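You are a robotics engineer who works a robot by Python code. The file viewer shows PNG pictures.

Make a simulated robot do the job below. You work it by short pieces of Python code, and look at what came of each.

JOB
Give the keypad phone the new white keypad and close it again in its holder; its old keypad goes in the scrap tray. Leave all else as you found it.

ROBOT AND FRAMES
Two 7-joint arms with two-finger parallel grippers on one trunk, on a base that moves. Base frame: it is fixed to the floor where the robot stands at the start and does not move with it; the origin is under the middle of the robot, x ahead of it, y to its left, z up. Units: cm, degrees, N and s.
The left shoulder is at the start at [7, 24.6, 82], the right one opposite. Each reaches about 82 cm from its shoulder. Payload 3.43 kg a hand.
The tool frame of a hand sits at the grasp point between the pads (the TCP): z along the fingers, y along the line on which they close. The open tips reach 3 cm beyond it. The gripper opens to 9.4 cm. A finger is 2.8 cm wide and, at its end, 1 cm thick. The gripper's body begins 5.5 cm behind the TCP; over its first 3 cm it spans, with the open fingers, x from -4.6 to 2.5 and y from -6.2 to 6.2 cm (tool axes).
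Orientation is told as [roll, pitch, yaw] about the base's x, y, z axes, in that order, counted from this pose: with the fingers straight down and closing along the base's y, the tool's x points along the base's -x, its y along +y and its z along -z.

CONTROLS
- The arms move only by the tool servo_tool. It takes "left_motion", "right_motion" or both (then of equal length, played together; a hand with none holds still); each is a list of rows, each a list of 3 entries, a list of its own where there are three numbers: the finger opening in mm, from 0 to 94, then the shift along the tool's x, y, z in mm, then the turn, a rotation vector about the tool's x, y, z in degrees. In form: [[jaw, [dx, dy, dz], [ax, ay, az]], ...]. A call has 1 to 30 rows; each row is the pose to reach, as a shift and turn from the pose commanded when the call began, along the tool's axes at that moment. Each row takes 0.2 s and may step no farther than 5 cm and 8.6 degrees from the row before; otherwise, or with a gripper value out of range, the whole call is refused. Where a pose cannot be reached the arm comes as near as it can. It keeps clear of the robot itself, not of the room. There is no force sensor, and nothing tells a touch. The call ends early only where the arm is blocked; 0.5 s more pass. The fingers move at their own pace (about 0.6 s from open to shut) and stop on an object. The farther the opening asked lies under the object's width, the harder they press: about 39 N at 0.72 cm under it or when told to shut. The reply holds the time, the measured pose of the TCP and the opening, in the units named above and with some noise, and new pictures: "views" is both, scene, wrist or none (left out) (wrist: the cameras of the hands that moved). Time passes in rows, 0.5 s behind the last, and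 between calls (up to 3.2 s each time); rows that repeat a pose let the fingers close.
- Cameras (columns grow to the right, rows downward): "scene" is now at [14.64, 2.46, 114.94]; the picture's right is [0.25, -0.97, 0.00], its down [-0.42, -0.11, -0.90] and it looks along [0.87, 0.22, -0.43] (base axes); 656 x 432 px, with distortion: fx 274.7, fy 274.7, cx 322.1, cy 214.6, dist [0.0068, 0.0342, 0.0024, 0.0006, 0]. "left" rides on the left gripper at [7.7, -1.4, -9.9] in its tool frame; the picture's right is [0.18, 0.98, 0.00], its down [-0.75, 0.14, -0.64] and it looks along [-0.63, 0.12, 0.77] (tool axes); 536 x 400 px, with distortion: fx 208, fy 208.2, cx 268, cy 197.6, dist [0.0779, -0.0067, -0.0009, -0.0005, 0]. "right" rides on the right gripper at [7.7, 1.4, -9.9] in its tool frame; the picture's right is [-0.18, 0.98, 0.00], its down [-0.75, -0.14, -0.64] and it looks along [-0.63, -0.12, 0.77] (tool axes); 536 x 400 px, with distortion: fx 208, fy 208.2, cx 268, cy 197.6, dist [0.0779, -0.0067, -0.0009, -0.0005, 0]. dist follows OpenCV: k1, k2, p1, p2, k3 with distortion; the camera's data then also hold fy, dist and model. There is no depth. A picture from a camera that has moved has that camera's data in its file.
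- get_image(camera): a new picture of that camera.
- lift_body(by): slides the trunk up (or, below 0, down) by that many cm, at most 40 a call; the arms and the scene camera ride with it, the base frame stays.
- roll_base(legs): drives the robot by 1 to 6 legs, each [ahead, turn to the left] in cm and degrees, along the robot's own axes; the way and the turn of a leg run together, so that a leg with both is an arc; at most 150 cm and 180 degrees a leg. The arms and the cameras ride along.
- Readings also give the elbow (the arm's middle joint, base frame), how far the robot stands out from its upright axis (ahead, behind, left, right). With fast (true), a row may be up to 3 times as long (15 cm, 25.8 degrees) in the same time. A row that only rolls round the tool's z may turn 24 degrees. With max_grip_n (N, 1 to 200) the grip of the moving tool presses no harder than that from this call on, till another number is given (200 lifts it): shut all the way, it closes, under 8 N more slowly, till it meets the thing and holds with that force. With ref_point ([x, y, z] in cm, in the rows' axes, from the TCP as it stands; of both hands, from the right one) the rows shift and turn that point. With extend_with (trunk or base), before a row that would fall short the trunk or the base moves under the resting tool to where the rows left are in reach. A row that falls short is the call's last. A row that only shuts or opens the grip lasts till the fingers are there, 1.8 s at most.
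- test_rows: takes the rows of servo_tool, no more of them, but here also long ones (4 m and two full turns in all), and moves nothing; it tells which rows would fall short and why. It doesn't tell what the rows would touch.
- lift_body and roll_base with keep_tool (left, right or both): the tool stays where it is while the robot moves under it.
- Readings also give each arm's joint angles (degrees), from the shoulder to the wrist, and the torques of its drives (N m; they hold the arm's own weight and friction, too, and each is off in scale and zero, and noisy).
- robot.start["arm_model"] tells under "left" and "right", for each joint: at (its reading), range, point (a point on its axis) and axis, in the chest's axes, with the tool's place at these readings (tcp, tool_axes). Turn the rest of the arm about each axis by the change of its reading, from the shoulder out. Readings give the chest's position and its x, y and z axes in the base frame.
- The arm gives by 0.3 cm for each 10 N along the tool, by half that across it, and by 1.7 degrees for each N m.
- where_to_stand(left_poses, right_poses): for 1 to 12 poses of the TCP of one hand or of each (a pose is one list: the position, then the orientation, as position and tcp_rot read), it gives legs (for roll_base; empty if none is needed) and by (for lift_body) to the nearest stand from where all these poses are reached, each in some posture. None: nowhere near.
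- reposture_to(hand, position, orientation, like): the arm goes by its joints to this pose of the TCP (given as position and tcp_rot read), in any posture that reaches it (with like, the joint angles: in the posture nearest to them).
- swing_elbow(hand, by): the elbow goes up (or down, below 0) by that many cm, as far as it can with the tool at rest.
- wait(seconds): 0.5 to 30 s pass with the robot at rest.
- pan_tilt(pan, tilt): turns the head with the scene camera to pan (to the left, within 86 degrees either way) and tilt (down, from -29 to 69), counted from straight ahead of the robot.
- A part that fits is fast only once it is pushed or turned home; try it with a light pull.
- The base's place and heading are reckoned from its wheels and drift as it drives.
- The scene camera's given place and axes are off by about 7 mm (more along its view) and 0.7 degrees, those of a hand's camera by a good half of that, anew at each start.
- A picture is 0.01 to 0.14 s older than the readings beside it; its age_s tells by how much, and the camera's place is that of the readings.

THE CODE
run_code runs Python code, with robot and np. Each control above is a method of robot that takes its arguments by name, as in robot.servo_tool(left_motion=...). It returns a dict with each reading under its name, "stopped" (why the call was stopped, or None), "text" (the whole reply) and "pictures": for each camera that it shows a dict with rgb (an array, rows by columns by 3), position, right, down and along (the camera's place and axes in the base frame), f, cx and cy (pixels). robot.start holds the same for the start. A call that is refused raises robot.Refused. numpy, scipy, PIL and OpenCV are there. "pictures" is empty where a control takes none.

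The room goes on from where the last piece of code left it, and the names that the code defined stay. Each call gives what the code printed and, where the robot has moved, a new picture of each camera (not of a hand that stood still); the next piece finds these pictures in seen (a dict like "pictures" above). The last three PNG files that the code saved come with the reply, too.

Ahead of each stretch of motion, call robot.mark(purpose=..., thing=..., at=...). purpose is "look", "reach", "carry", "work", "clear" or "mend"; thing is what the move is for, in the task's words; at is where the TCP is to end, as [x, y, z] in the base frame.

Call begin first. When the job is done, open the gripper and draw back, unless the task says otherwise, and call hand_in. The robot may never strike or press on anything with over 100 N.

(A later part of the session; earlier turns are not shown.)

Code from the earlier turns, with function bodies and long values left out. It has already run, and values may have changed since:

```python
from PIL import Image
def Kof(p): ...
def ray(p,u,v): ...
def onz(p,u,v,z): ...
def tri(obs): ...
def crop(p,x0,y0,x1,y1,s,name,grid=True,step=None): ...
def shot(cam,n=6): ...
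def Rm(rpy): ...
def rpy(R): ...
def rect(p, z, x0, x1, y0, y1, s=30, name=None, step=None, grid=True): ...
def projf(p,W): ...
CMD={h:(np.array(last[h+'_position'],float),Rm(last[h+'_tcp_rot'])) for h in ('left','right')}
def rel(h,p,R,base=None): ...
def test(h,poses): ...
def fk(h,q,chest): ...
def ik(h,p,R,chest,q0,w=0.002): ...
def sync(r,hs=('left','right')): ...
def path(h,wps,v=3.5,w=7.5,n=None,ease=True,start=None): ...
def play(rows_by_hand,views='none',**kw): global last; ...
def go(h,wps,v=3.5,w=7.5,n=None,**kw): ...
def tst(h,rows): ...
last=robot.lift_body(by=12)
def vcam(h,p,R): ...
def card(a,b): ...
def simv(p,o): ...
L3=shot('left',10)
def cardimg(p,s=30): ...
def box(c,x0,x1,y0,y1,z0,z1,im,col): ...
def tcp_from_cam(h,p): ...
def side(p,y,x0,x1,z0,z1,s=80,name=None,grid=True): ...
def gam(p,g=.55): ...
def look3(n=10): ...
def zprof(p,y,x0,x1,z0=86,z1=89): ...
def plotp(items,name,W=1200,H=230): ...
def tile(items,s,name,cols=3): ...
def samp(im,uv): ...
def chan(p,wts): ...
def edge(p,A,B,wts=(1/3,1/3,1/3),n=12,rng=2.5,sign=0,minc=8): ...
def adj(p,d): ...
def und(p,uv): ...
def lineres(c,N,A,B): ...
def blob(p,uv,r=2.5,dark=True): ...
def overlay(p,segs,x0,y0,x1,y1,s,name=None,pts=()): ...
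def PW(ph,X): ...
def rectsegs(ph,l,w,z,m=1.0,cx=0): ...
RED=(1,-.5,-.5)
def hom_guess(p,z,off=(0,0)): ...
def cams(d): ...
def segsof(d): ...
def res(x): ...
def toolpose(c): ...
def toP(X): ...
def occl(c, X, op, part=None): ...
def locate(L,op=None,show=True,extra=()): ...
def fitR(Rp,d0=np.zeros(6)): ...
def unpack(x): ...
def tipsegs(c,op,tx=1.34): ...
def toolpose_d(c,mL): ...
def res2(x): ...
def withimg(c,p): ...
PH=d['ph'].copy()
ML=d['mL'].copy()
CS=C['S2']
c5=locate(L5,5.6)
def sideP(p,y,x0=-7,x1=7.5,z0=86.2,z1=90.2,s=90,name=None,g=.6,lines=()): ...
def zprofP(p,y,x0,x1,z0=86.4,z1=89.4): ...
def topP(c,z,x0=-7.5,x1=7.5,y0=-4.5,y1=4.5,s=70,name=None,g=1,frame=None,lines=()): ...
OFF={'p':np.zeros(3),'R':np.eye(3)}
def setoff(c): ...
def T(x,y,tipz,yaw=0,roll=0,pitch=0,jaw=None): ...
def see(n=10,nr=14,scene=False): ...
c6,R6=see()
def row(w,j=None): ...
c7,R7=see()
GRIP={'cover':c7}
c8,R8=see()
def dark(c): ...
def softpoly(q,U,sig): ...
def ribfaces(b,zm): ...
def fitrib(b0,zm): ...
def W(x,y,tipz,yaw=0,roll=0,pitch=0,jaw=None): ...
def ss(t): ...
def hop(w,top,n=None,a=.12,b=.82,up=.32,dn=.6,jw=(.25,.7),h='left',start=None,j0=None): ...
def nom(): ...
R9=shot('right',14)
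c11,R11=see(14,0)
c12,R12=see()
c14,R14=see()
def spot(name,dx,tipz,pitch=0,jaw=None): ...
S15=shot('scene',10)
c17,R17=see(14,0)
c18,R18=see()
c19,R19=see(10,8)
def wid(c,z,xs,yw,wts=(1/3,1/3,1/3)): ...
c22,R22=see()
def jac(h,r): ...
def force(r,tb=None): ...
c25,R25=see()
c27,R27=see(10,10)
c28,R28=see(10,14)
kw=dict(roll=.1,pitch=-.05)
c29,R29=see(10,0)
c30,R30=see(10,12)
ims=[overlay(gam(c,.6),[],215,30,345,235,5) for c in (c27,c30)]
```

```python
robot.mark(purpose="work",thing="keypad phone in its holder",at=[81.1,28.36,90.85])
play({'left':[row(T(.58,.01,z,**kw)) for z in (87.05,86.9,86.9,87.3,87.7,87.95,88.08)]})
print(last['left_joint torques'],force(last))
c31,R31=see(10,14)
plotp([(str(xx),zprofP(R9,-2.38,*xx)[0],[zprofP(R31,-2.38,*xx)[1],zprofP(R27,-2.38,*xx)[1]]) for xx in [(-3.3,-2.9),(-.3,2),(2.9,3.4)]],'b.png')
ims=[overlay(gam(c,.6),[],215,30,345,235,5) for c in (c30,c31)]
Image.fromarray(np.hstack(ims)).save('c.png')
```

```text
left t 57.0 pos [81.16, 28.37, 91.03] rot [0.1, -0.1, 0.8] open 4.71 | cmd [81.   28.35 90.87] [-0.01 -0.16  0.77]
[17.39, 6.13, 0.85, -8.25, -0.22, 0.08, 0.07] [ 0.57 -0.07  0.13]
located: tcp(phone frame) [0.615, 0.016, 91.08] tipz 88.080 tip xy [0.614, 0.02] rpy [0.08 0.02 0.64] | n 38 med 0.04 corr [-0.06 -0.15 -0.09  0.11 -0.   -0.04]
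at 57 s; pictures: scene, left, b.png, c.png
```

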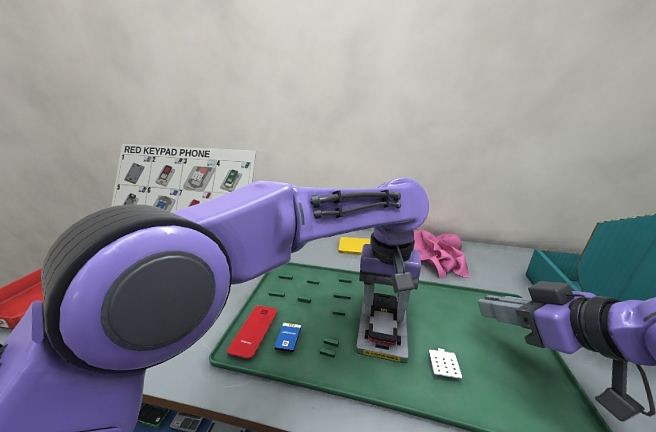

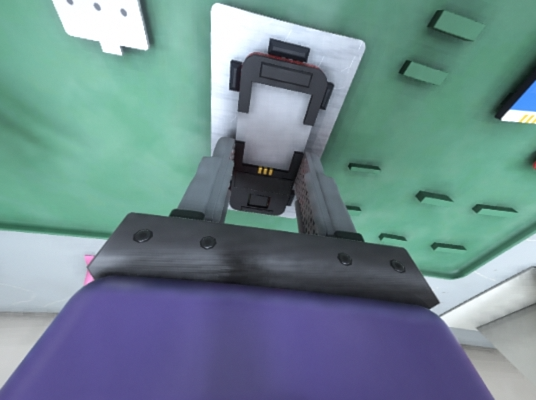

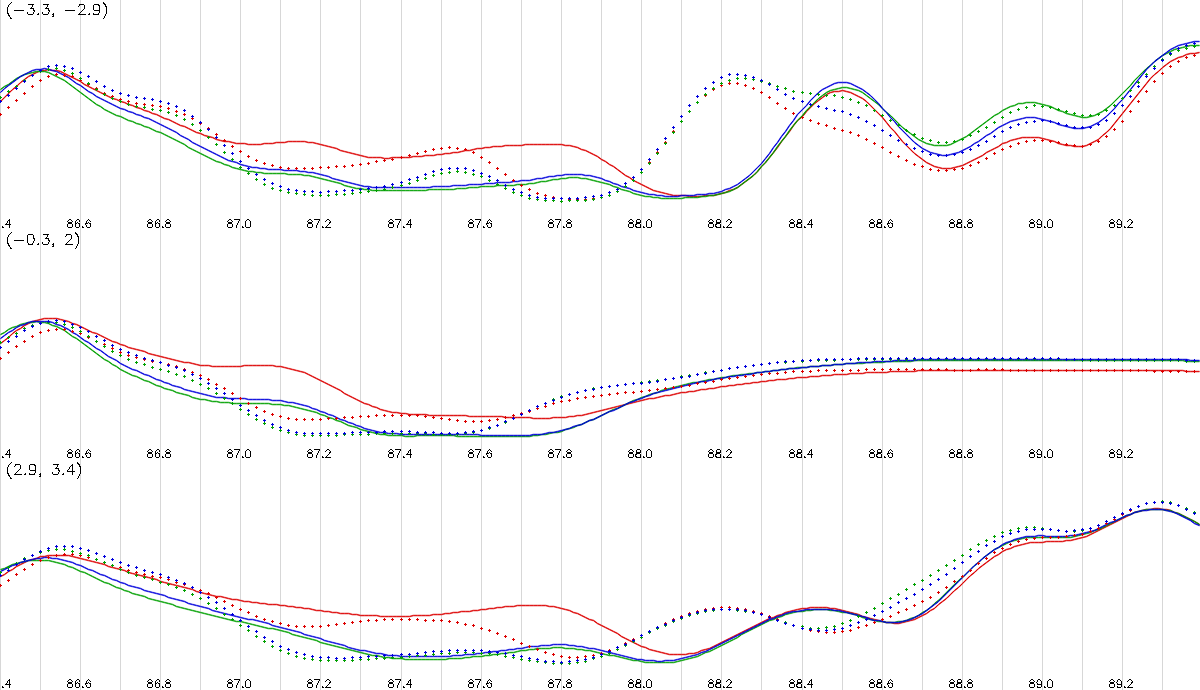

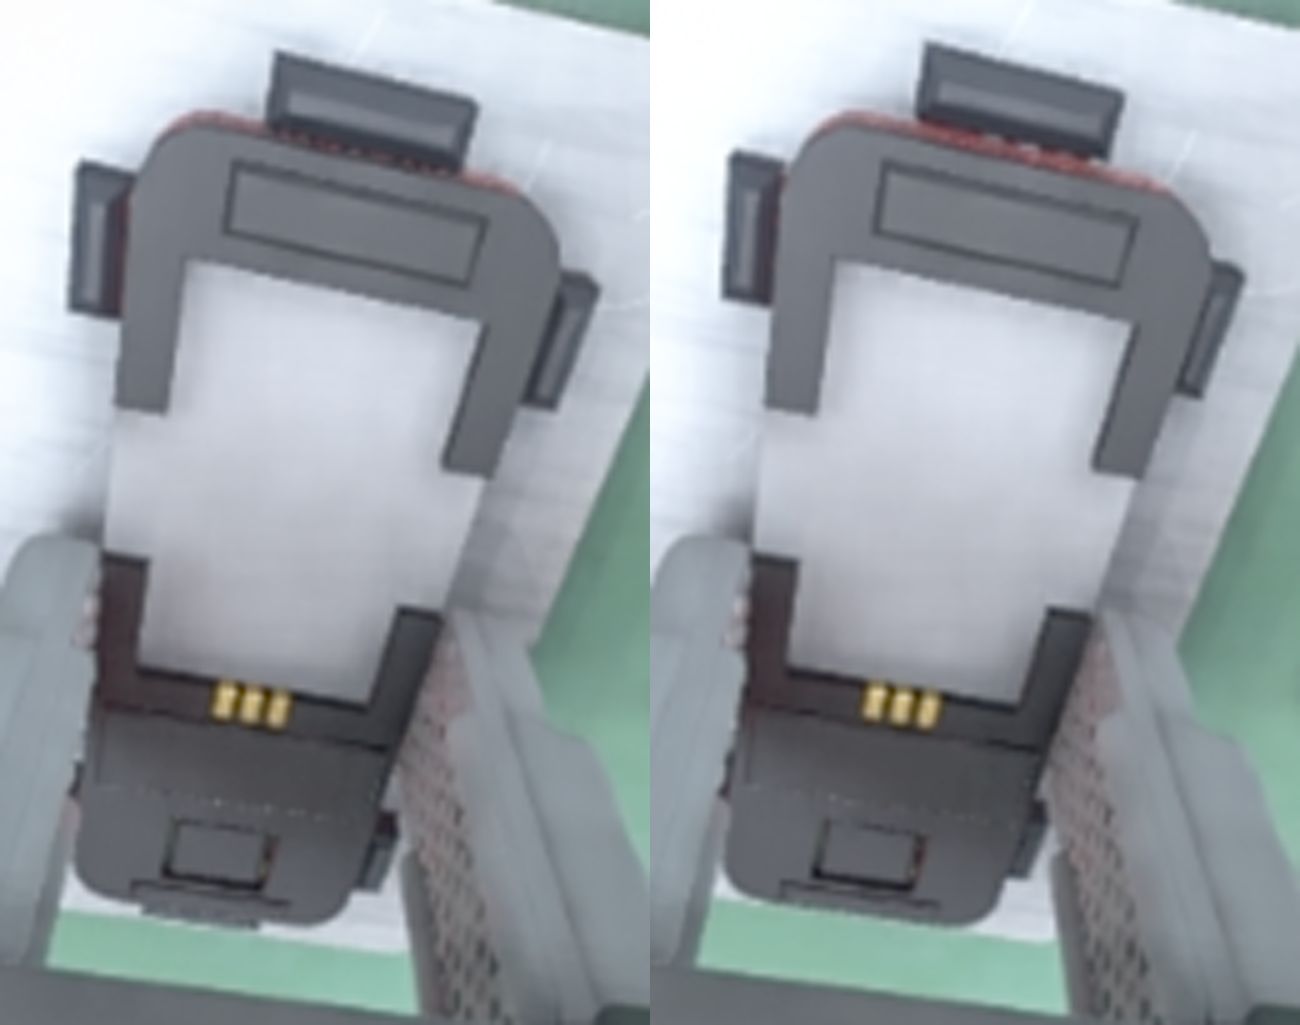

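```python
def endx(c,z,x,ys,wts=(1/3,1/3,1/3),rng=2):
    e=edge(c,*PW(PH,[[x,ys[0],z],[x,ys[1],z]]),wts,n=4,rng=rng)
    return round(float(np.mean([toP(onz(c,*q,z))[0] for q in e])),3) if len(e) else np.nan
for n,c,z in (('c11',c11,88.0),('c12',c12,88.0),('c14',c14,88.0),('c17',c17,88.0),('c18',c18,88.0),('c19',c19,88.0),('c22',c22,88.0),('c25',c25,88.0),('c27',c27,88.0),('c30',c30,87.98),('c31',c31,88.27)):
    w_=wid(c,z,(-3.4,-2.85),2.4);print(n,w_,'mid',w_.mean().round(3),'notch x',endx(c,z,-2.68,(1.85,2.3)),endx(c,z,-2.68,(-2.3,-1.85)),'tip',toP(c['tool'][0]+c['tool'][1]@[0,0,3]).round(3).tolist())
for n,c,z in (('c5',c5,88.35),('c6',c6,88.35),('c7',c7,88.37),('c8',c8,89.4)):
    w_=wid(c,z,(-3.4,-2.0),2.42,RED);print(n,w_,'mid',w_.mean().round(3),'tip',toP(c['tool'][0]+c['tool'][1]@[0,0,3]).round(3).tolist())
ci=cardimg(L3,110)
Image.fromarray(np.hstack([ci[1500:2350,150:950],ci[1500:2350,2400:3100]])).save('a.png')
Image.fromarray(np.hstack([ci[520:1370,1250:2050],ci[520:1370,2300:3450]])).save('b.png')
crop(gam(c12,.7),205,30,365,100,8,'c.png')
```

```text
c11 [-2.38  2.42] mid 0.021 notch x -2.671 -2.679 tip [-1.805, -0.022, 89.968]
c12 [-2.39  2.42] mid 0.016 notch x -2.661 -2.67 tip [-1.054, 0.105, 88.112]
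c14 [-2.37  2.44] mid 0.035 notch x -2.656 -2.665 tip [-1.093, 0.08, 89.13]
c17 [-2.36  2.44] mid 0.04 notch x -2.66 -2.672 tip [0.694, 0.068, 88.498]
c18 [-2.37  2.44] mid 0.036 notch x -2.669 -2.671 tip [0.698, 0.14, 87.693]
c19 [-2.38  2.42] mid 0.021 notch x -2.665 -2.656 tip [0.638, 0.014, 87.752]
c22 [-2.37  2.44] mid 0.038 notch x -2.704 -2.701 tip [0.598, 0.026, 87.749]
c25 [-2.4   2.41] mid 0.008 notch x -2.745 -2.749 tip [0.029, 0.07, 88.037]
c27 [-2.39  2.42] mid 0.014 notch x -2.741 -2.732 tip [0.499, 0.003, 87.867]
c30 [-2.38  2.43] mid 0.024 notch x -2.71 -2.706 tip [0.554, 0.005, 87.797]
c31 [-2.38  2.45] mid 0.038 notch x -2.636 -2.63 tip [0.614, 0.02, 88.08]
c5 [-2.41  2.41] mid 0.0 tip [0.001, -0.1, 90.374]
c6 [-2.4   2.42] mid 0.006 tip [0.03, 0.111, 88.229]
c7 [-2.44  2.39] mid -0.028 tip [0.005, -0.043, 88.092]
c8 [-2.36  2.48] mid 0.058 tip [0.067, 0.04, 89.128]
at 57 s; pictures: a.png, b.png, c.png
```

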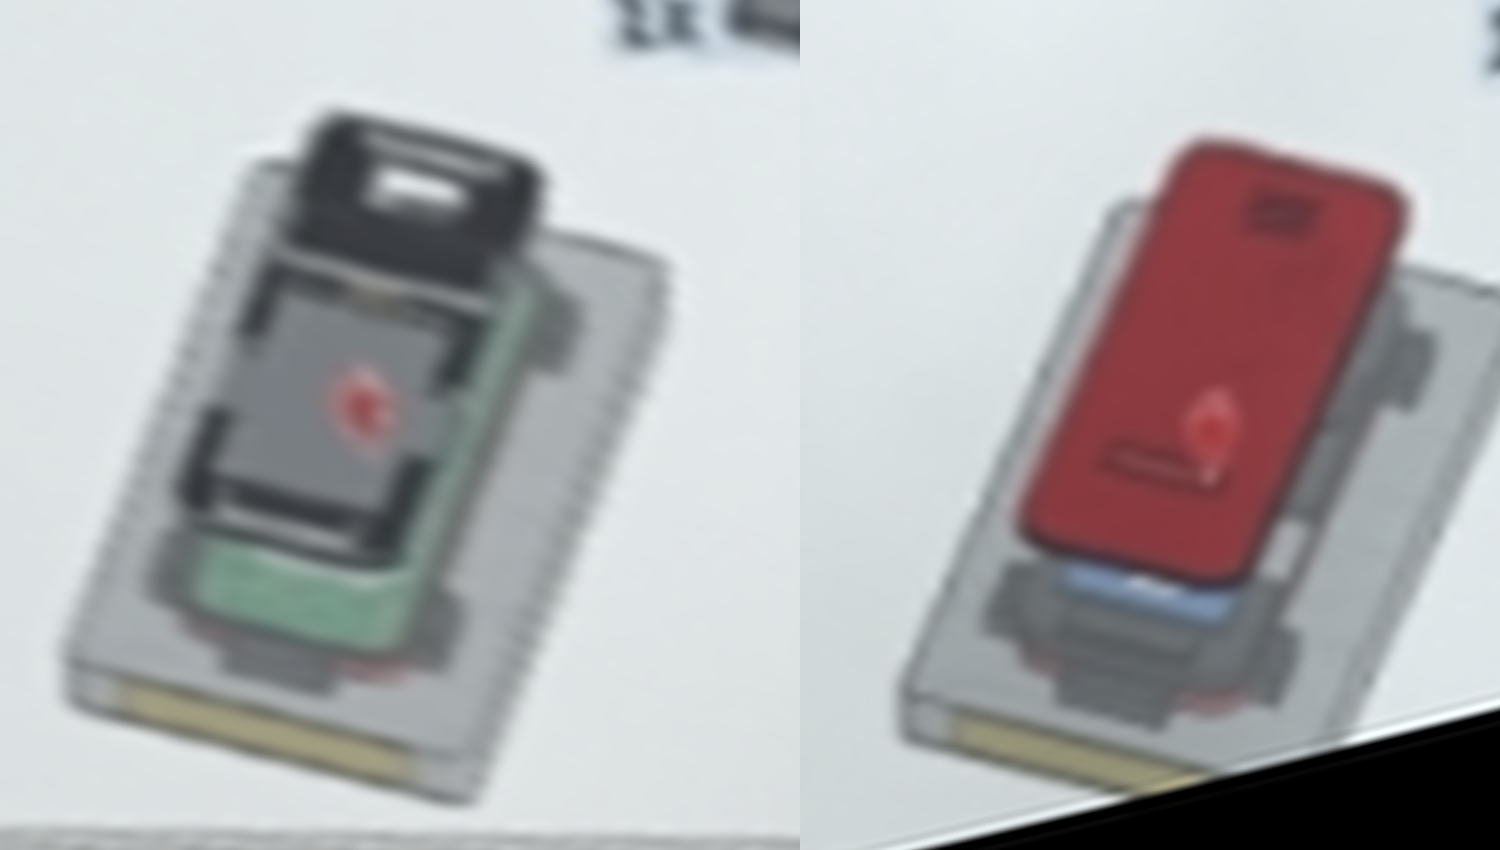

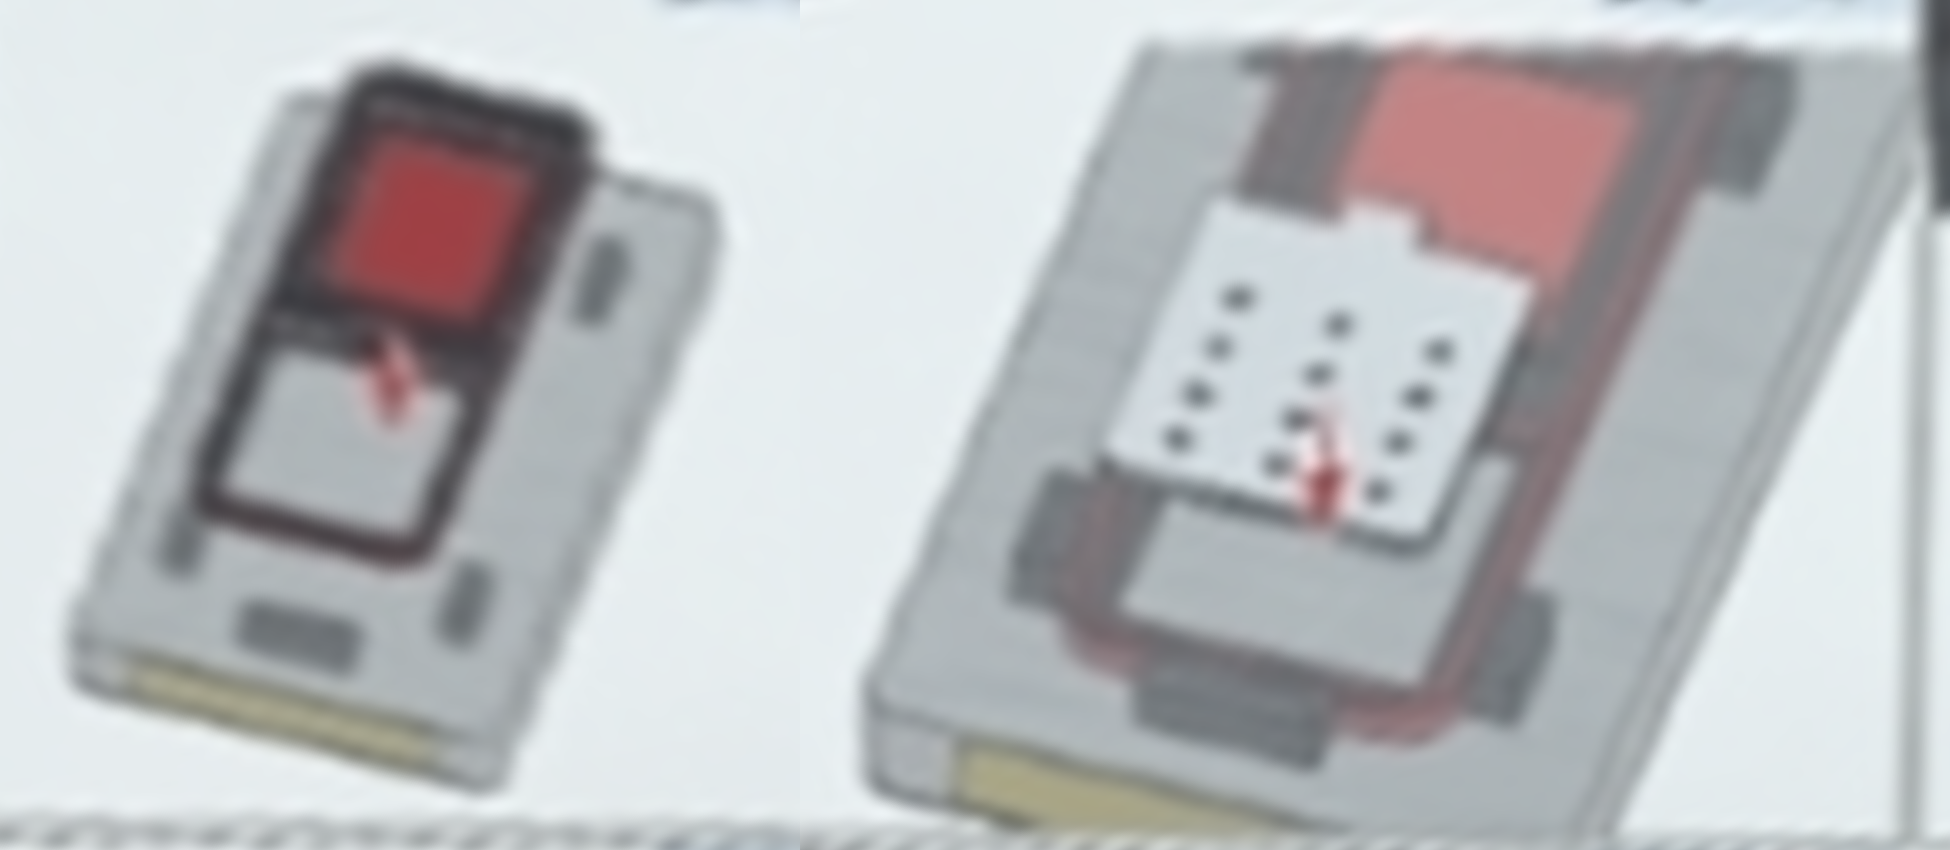

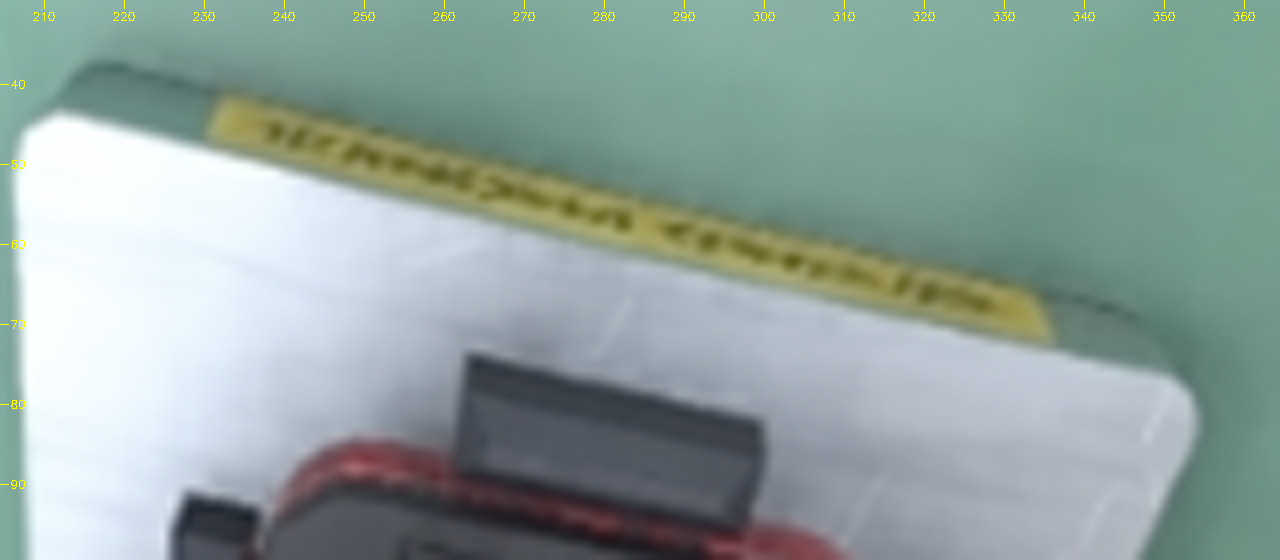

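```python
robot.mark(purpose="work",thing="inner frame of the keypad phone",at=[81.1,28.6,91.3])
setoff(c31)
play({'left':[row(T(.6,y,z,**kw)) for y,z in ((.02,87.85),(.15,87.83),(.32,87.85),(.32,88.0),(.32,88.15))]})
print(last['left_joint torques'],force(last))
c32,R32=see(10,14)
plotp([(str(xx),zprofP(R9,-2.38,*xx)[0],[zprofP(R32,-2.38,*xx)[1],zprofP(R27,-2.38,*xx)[1]]) for xx in [(-3.3,-2.9),(-.3,2),(2.9,3.4)]],'b.png')
ims=[overlay(gam(c,.6),[],215,30,345,235,5) for c in (c31,c32)]
Image.fromarray(np.hstack(ims)).save('c.png')
sideP(R32,-2.38,name='a.png',lines=(87.67,88.0))
```

```text
left t 58.4 pos [81.1, 28.66, 90.97] rot [-0.1, -0.1, 0.7] open 4.71 | cmd [80.97 28.65 90.94] [ 0.01 -0.23  0.77]
[16.54, 6.47, 0.17, -7.77, -0.51, -0.61, 0.12] [-1.45  2.76  0.2 ]
located: tcp(phone frame) [0.535, 0.226, 91.225] tipz 88.225 tip xy [0.544, 0.225] rpy [-0.02 -0.17  0.56] | n 38 med 0.04 corr [-0.01 -0.13  0.04  0.03  0.03 -0.06]
at 58 s; pictures: scene, b.png, c.png, a.png
```

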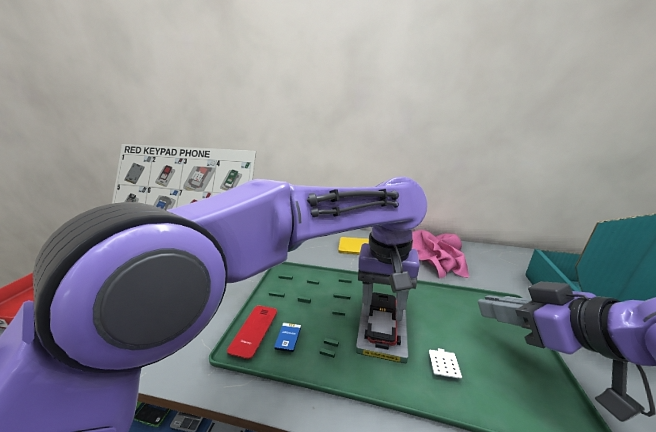

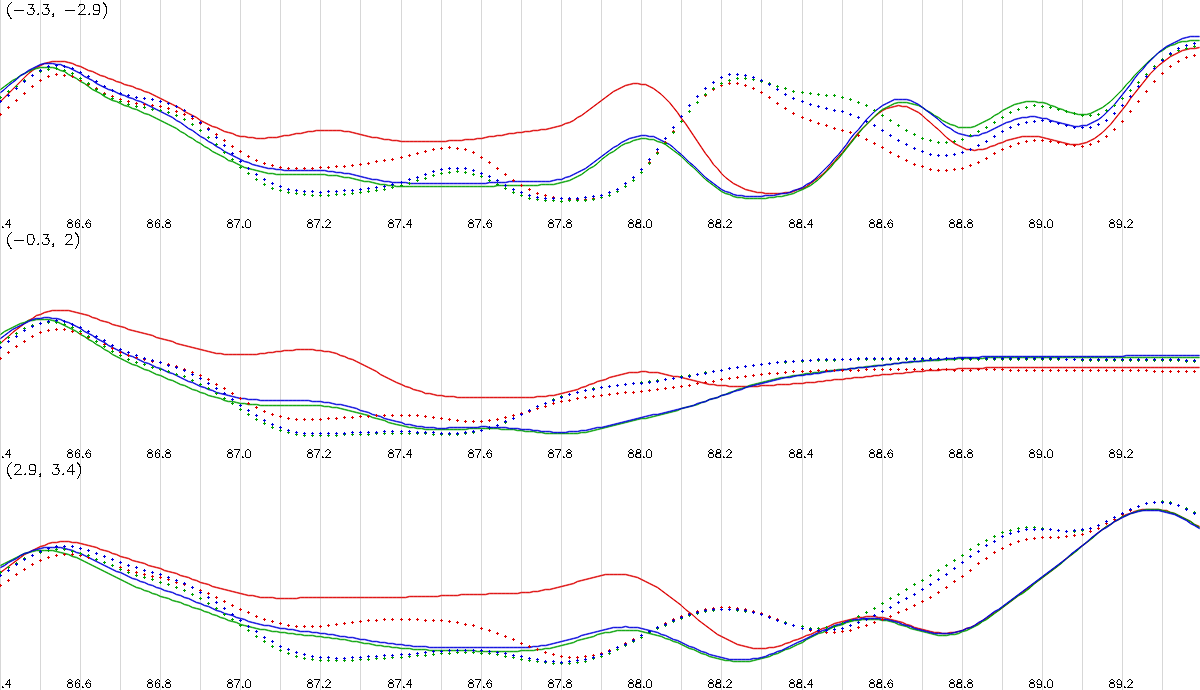

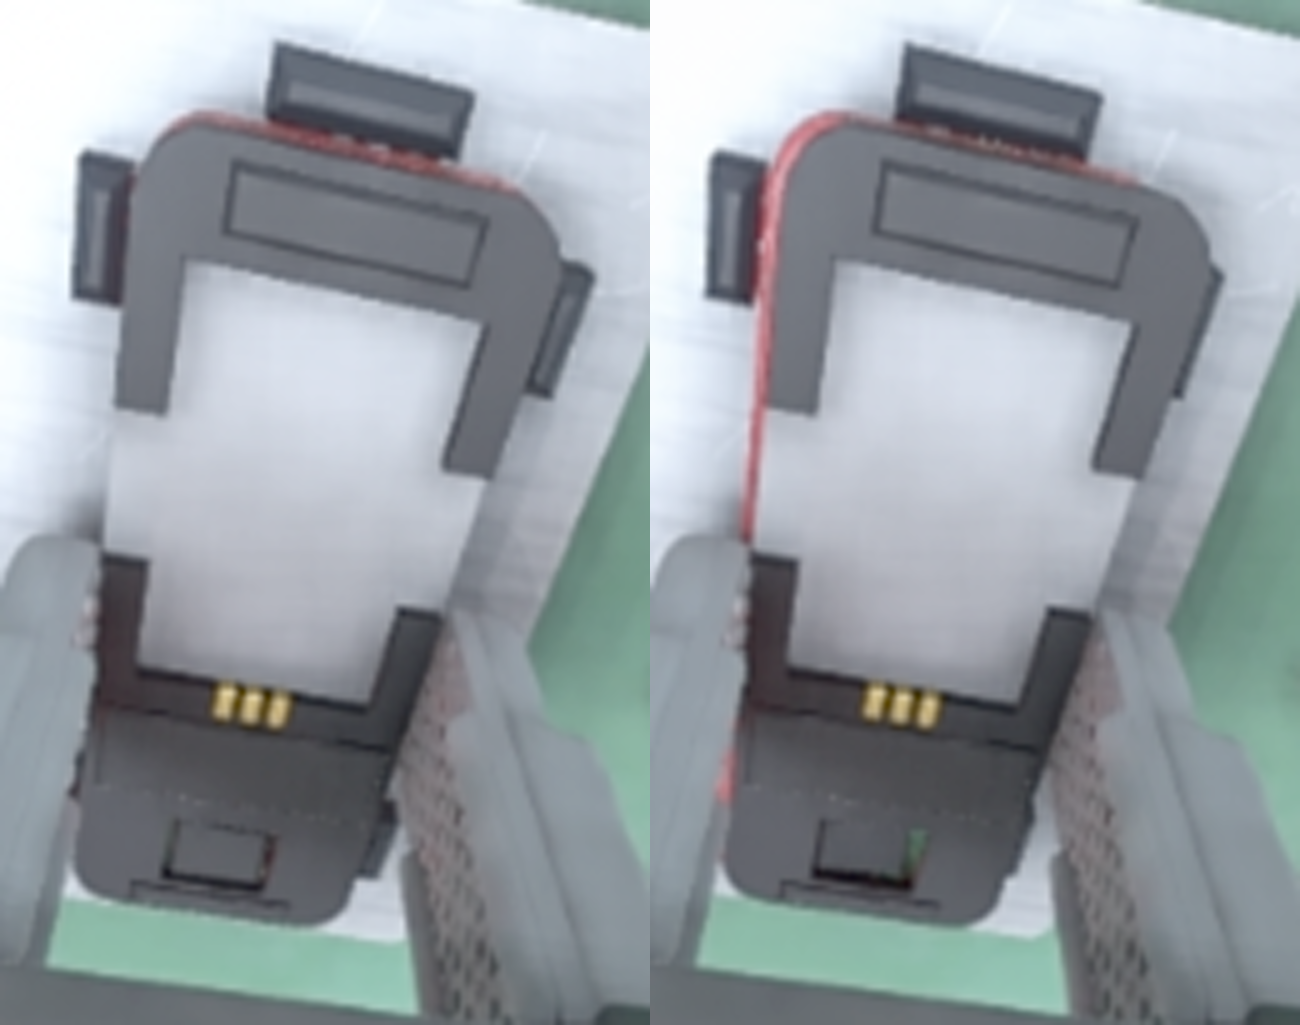

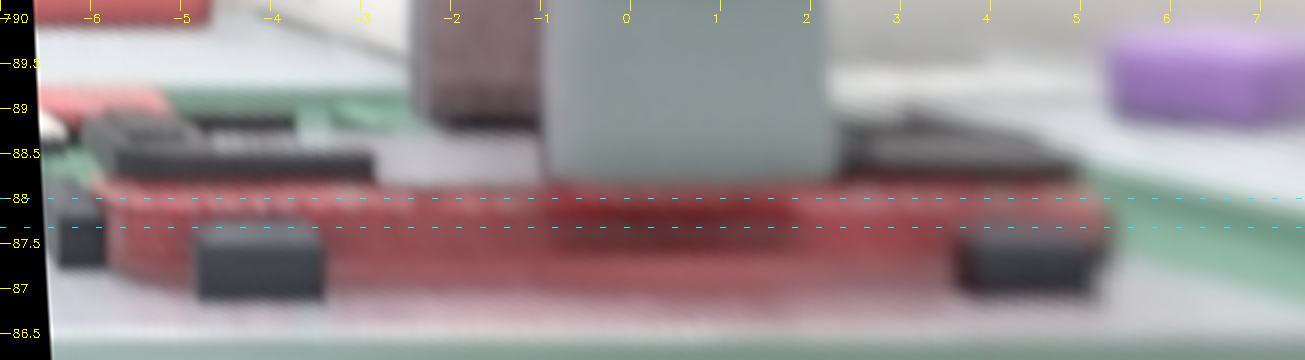

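```python
def handboxes(h,op):
    cy=-1.4 if h=='left' else 1.4;o=op/20
    B=[([-1.45,o,0.3],[1.45,o+1.1,3.05]),([-1.45,-o-1.1,.3],[1.45,-o,3.05]),([-1.7,o,-5.5],[1.7,o+2,.3]),([-1.7,-o-2,-5.5],[1.7,-o,.3]),
       ([-4.6,-6.4,-12],[2.8,6.4,-5.5]),([-4.5,-4.5,-24],[4.5,4.5,-12]),([5.6,cy-3,-14.5],[11.6,cy+3,-8.6]),([2,cy-1,-15],[8,cy+1,-12])]
    return [(np.array(a,float),np.array(b,float)) for a,b in B]
def boxpts(B,k=5):
    g=np.stack(np.meshgrid(*[np.linspace(0,1,k)]*3),-1).reshape(-1,3);g=g[((g==0)|(g==1)).any(1)]
    return np.concatenate([a+(b-a)*g for a,b in B])
def clear2(l,r,extra=()):
    BL_=handboxes('left',l[2])+list(extra);BR_=handboxes('right',r[2]);m=1e9
    for (A,pa,Bq,pb) in ((BL_,l,BR_,r),(BR_,r,BL_,l)):
        X=(pa[0]+boxpts(A,7)@pa[1].T-pb[0])@pb[1]
        for a,b in Bq: m=min(m,np.linalg.norm(np.maximum(np.maximum(a-X,X-b),0),axis=1).min())
    return m
def lowest(h,r): return (r[0]+boxpts(handboxes(h,r[2]),2)@r[1].T)[:,2].min()
nom()
PSI=20.;HC=np.array([81,24.]);ex=np.array([np.cos(np.radians(PSI)),np.sin(np.radians(PSI)),0]);ey=np.array([-ex[1],ex[0],0])
ZT=102.3
wl=W(*(np.r_[HC,0]+.58*ex)[:2],ZT,PSI)
RR=Rm([0,-90,PSI])
def rtip(x,z=100.45,y=0): return np.r_[HC,z]+ex*(x-3)+ey*y
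setoff(c31)
ll=[row(T(.6,.06,88.4,**kw)),row(T(.6,.03,89.3,**kw))]
ll+=path('left',[(ll[-1][0]+[0,0,7],ll[-1][1],None),(wl[0],wl[1],None)],n=10,start=ll[-1][:2])
p0,R0r=CMD['right']
rr=[(p0,R0r,10)]*4+path('right',[(p0+[-7,0,3.5],Rm([0,-68,34]),25),(rtip(-11.5,y=-2.5),Rm([0,-86,23]),55),(rtip(-8),RR,66)],n=13)
n=max(len(ll),len(rr));LLr=ll+[ll[-1]]*(n-len(ll))
ph_box=[(np.array([-5.1,-2.45,2.7]),np.array([6.3,2.45,3.9]))]
print([round(clear2((a[0],a[1],47),b,ph_box),1) for a,b in zip(LLr,rr)],[round(lowest('right',b),1) for b in rr])
def tst2(l,r): 
    n=max(len(l),len(r));l=l+[l[-1]]*(n-len(l));r=r+[r[-1]]*(n-len(r))
    return robot.test_rows(left_motion=[[j,*rel('left',p,R)] for p,R,j in l],right_motion=[[j,*rel('right',p,R)] for p,R,j in r])['text']
fin=[(rtip(x),RR,66) for x in (-6,-4,-2.5,-1.3)]+[(rtip(-1.3),RR,47)]
print(tst2(ll,rr+fin))
print(clear2((wl[0],wl[1],47),fin[-1]))
for h,w_ in (('left',wl),('right',fin[-1])):
    q,e=ik(h,w_[0],w_[1],np.array(last['chest position']),np.array(last[h+'_joint angles']));print(h,q,e,fk(h,q,np.array(last['chest position']))[2][3])
```

```text
[np.float64(9.4), np.float64(9.3), np.float64(9.3), np.float64(9.4), np.float64(9.9), np.float64(10.8), np.float64(11.4), np.float64(10.6), np.float64(8.8), np.float64(6.4), np.float64(4.7), np.float64(4.5), np.float64(4.9), np.float64(5.5), np.float64(4.5), np.float64(2.9), np.float64(2.3)] [np.float64(87.2), np.float64(87.2), np.float64(87.2), np.float64(87.2), np.float64(87.3), np.float64(87.6), np.float64(87.9), np.float64(88.2), np.float64(88.5), np.float64(88.6), np.float64(88.7), np.float64(88.9), np.float64(89.1), np.float64(89.4), np.float64(89.3), np.float64(89.0), np.float64(88.9)]
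left hand would fall short: row 12, 13, 14, 15, 16, 17, 18, 19, 20, 21, 22 (row 12: the arm is stretched; short by 0.7 cm and 2.0 degrees; the last pose is in reach with the trunk moved by 15.0 cm; with extend_with the robot looks for a place from which the rows are in reach)
right hand would fall short: row 11, 12, 13, 14, 15, 16, 17, 18 (row 11: joint 4 at its end (1 is at the shoulder); short by 1.0 cm and 2.0 degrees; another posture of the arm reaches the last pose; with extend_with the robot looks for a place from which the rows are in reach)
0.3151606819105623
left [ 127.28  -22.     45.83   11.88   34.22 -148.91  114.53] 0.2990373655758648 [ 55.7   39.63 108.08]
right [  95.7    49.71   98.01  135.99 -143.42  -79.52  106.22] 0.0029671285605314033 [ 54.53 -16.99  96.45]
at 58 s; pictures: scene
```

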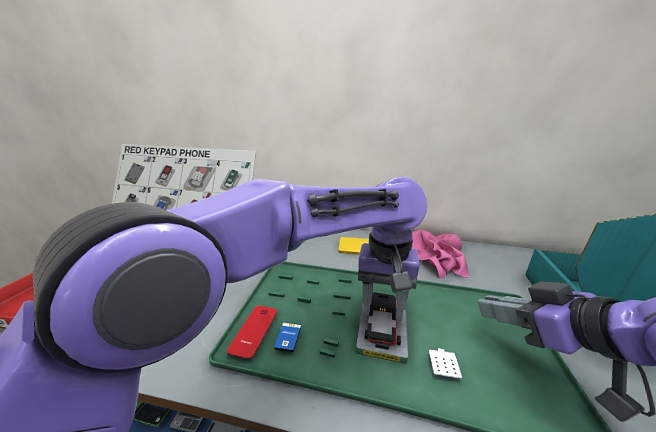

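```python
def plan(PSI_,HC_):
    global PSI,HC,ex,ey,RR,wl
    PSI=PSI_;HC=np.array(HC_,float);ex=np.array([np.cos(np.radians(PSI)),np.sin(np.radians(PSI)),0]);ey=np.array([-ex[1],ex[0],0]);RR=Rm([0,-90,PSI])
    nom();wl=W(*(np.r_[HC,0]+.58*ex)[:2],ZT,PSI);setoff(c31)
    ll=[row(T(.6,.06,88.4,**kw)),row(T(.6,.03,89.3,**kw))]
    ll+=path('left',[(ll[-1][0]+[0,.5,5],Rm([0,0,4]),None),(wl[0],wl[1],None)],n=11,start=ll[-1][:2])
    p0,R0r=CMD['right']
    rr=[(p0,R0r,10)]*5+path('right',[(p0+[-7,6,3.5],Rm([0,-70,40]),25),(rtip(-10.5,y=-2.),Rm([0,-87,PSI+2]),58),(rtip(-8),RR,66)],n=13)
    LLr=ll+[ll[-1]]*(len(rr)-len(ll))
    print([float(round(clear2((a[0],a[1],47),b,ph_box),1)) for a,b in zip(LLr,rr)],min(lowest('right',b) for b in rr[6:]))
    fin=[(rtip(x),RR,66) for x in (-6,-4,-2.5,-1.3)]+[(rtip(-1.3),RR,47)]
    print(tst2(ll,rr+fin))
    for h,w_ in (('left',wl),('right',rr[-1]),('right',fin[-1])):
        q,e=ik(h,w_[0],w_[1],np.array(last['chest position']),np.array(last[h+'_joint angles']));print(h,q,round(e,2),fk(h,q,np.array(last['chest position']))[2][3])
    return ll,rr
ll,rr=plan(32,(80,34))
```

```text
[9.4, 9.3, 9.4, 9.6, 10.2, 10.7, 11.3, 11.1, 10.1, 8.9, 7.6, 6.6, 5.7, 5.0, 4.7, 4.6, 3.0, 2.3] 87.42803201929095
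right hand would fall short: row 15, 16 (row 15: joint 4 at its end (1 is at the shoulder); short by 1.7 cm and 3.0 degrees; another posture of the arm reaches the last pose; with extend_with the robot looks for a place from which the rows are in reach)
left [ 150.39   -7.53   23.98   53.61   34.68 -118.68   96.24] 0.0 [ 50.18  47.46 117.43]
right [  93.11   44.7   101.88  141.67 -142.34  -78.13  104.52] 0.0 [ 56.27 -15.11  95.79]
right [  89.11   35.62  102.81  127.95 -147.29  -72.23   98.49] 0.0 [ 58.94 -11.32  94.22]
at 58 s; pictures: scene
```

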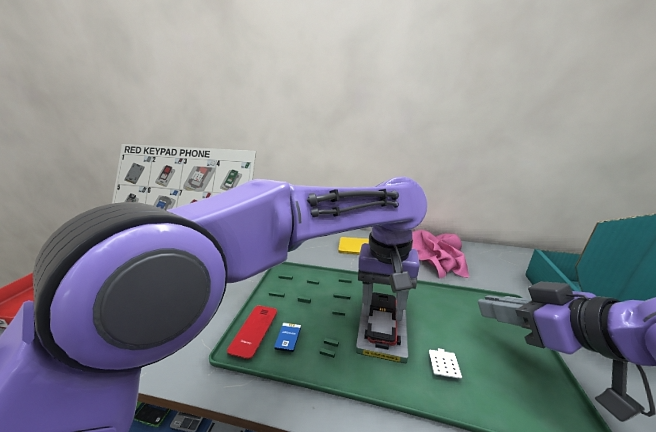

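```python
ll,rr=plan(38,(82,36))
```

```text
[9.4, 9.3, 9.4, 9.7, 10.5, 11.4, 12.4, 11.8, 10.8, 10.0, 9.1, 8.3, 7.3, 6.2, 5.4, 4.6, 3.0, 2.3] 87.42573376127939
every row is in reach
left [ 146.61   -6.78   22.09   48.25   35.25 -121.62  101.23] 0.0 [ 51.76  47.92 116.33]
right [  86.44   44.91  106.4   135.87 -146.08  -63.58   93.06] 0.0 [ 56.24 -15.23  93.39]
right [  83.67   33.78  107.22  121.79 -149.26  -59.73   87.37] 0.0 [ 59.29 -10.55  92.  ]
at 58 s; pictures: scene
```

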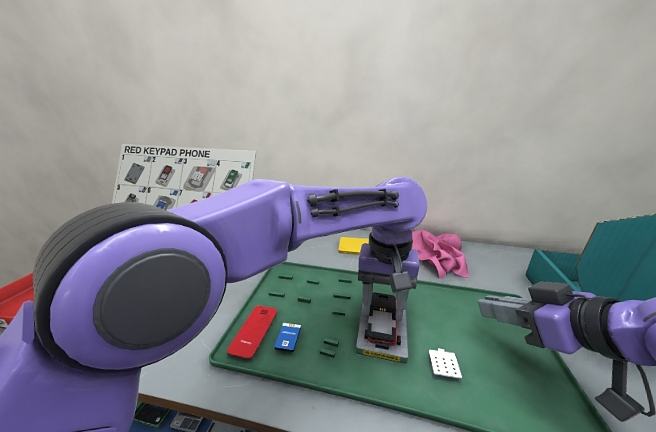

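```python
robot.mark(purpose="carry",thing="keypad phone",at=[81.1,28.4,91.8])
play({'left':[row(T(.6,.06,88.3,**kw)),row(T(.6,.03,88.7,**kw))]})
c33,R33=see(10,10)
ims=[overlay(gam(c,.6),[],215,30,345,235,5) for c in (c31,c33)]
Image.fromarray(np.hstack(ims)).save('c.png')
sideP(R33,-2.38,name='a.png',lines=(87.67,88.0))
```

```text
left t 59.3 pos [81.03, 28.74, 91.61] rot [0.1, -0.2, 0.8] open 4.71 | cmd [80.96 28.66 91.56] [ 0.03 -0.29  0.77]
located: tcp(phone frame) [0.549, 0.359, 91.784] tipz 88.783 tip xy [0.551, 0.364] rpy [ 0.09 -0.05  0.69] | n 40 med 0.04 corr [-0.07  0.    0.    0.01 -0.08  0.03]
at 59 s; pictures: scene, left, c.png, a.png
```

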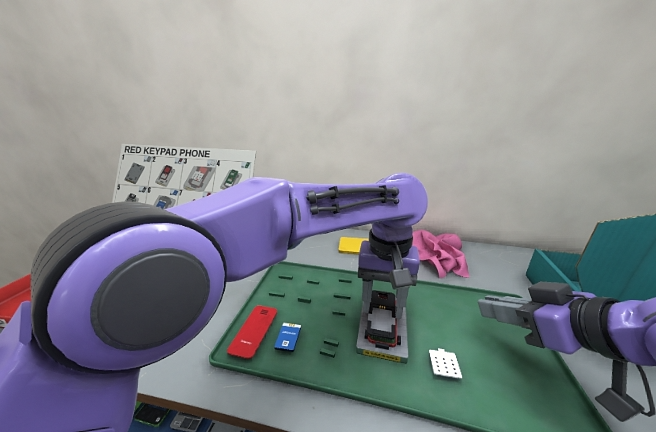

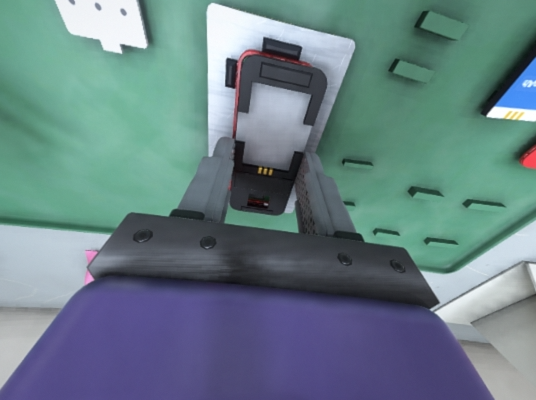

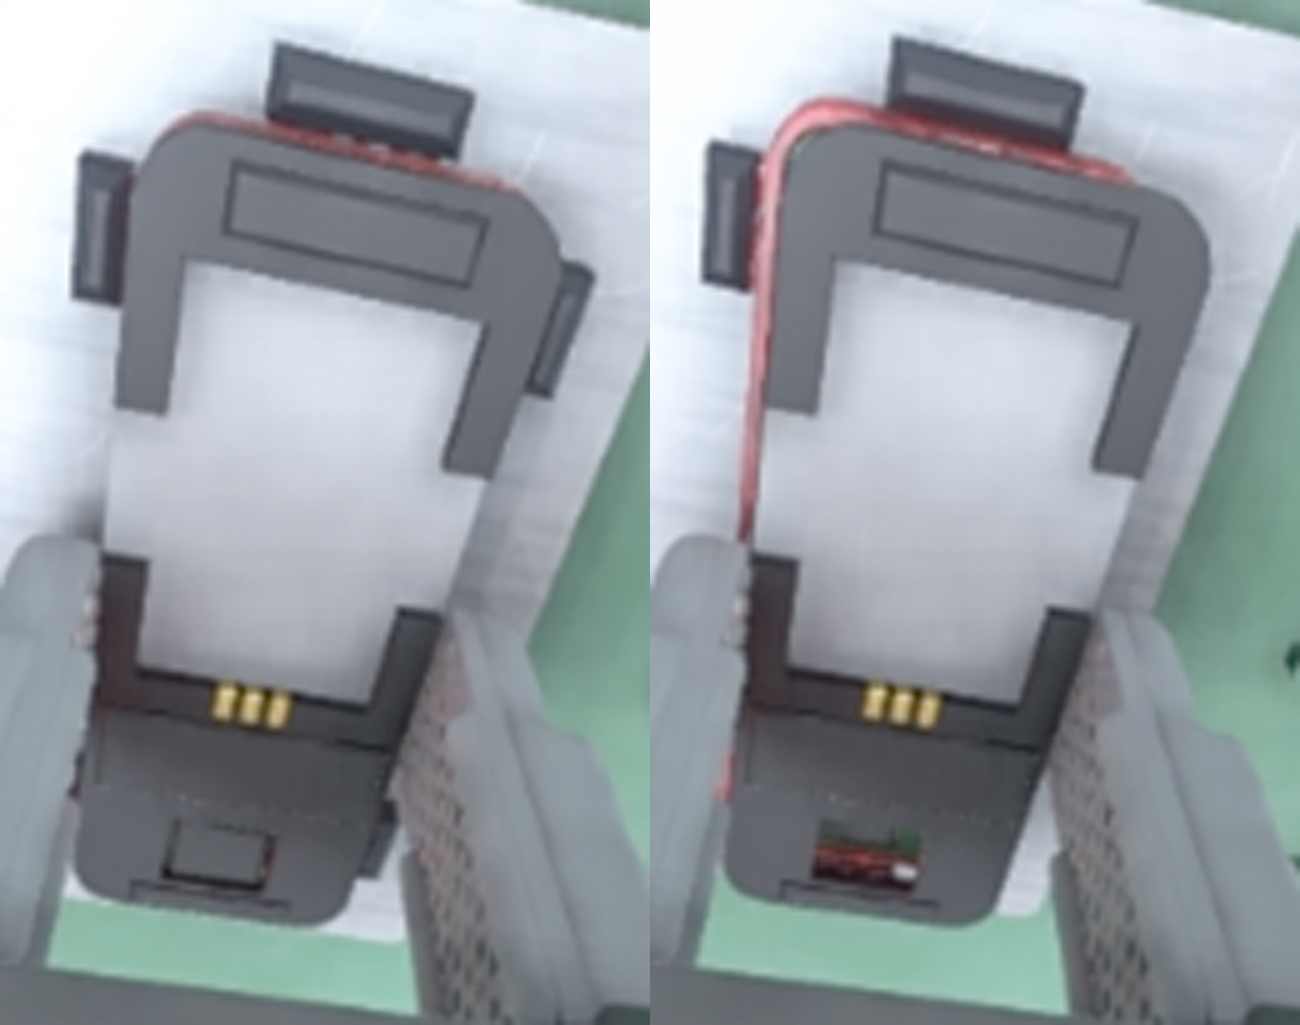

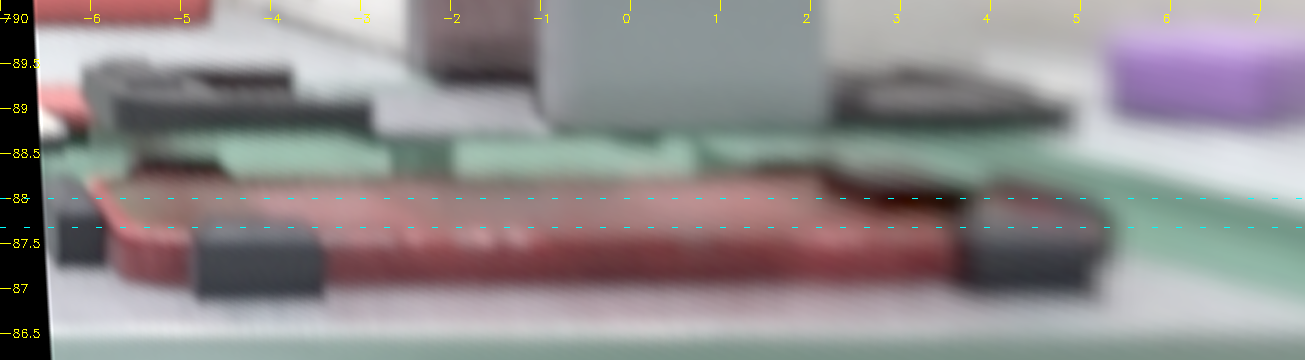

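```python
_locate=locate
def see(n=10,nr=14):
    L=shot('left',n);c=locate(L);c['cmd']=(CMD['left'][0].copy(),CMD['left'][1].copy());R=shot('right',nr) if nr else None
    return c,R
def setoff(c):
    p,R=c['tool'];pc,Rc=c['cmd'];OFF['p']=pc-p;OFF['R']=Rc@R.T
GRIP['frame']=c31
nom()
rows=hop(spot('frame',.58,86.8),94,n=13)+[row(spot('frame',.58,86.5)),row(spot('frame',.58,86.32))]
print(tst('left',rows))
robot.mark(purpose="carry",thing="inner frame of the keypad phone",at=[87.1,51.4,89.35])
play({'left':rows});print(last['left_joint torques'])
L34=shot('left',8);S34=shot('scene',12);R34=shot('right',24)
c34=adj(L34,ML);print(toolpose(c34)[0],rpy(toolpose(c34)[1]))
ims=[overlay(gam(c,.6),[],215,30,345,235,5) for c in (c33,c34)]
Image.fromarray(np.hstack(ims)).save('a.png')
crop(gam(S34,.7),345,280,425,370,11,'b.png')
sideP(R34,-2.38,name='c.png')
```

```text
every row is in reach
left t 62.5 pos [87.15, 51.49, 89.3] rot [-0.1, 0.0, 3.4] open 4.71 | cmd [87.04 51.43 89.08] [-0.12  0.01  3.22]
[17.53, -1.32, 1.92, -6.54, 0.03, -0.14, 0.03]
[87.22 51.55 89.37] [-0.11 -0.02  3.26]
at 63 s; pictures: scene, left, a.png, b.png, c.png
```

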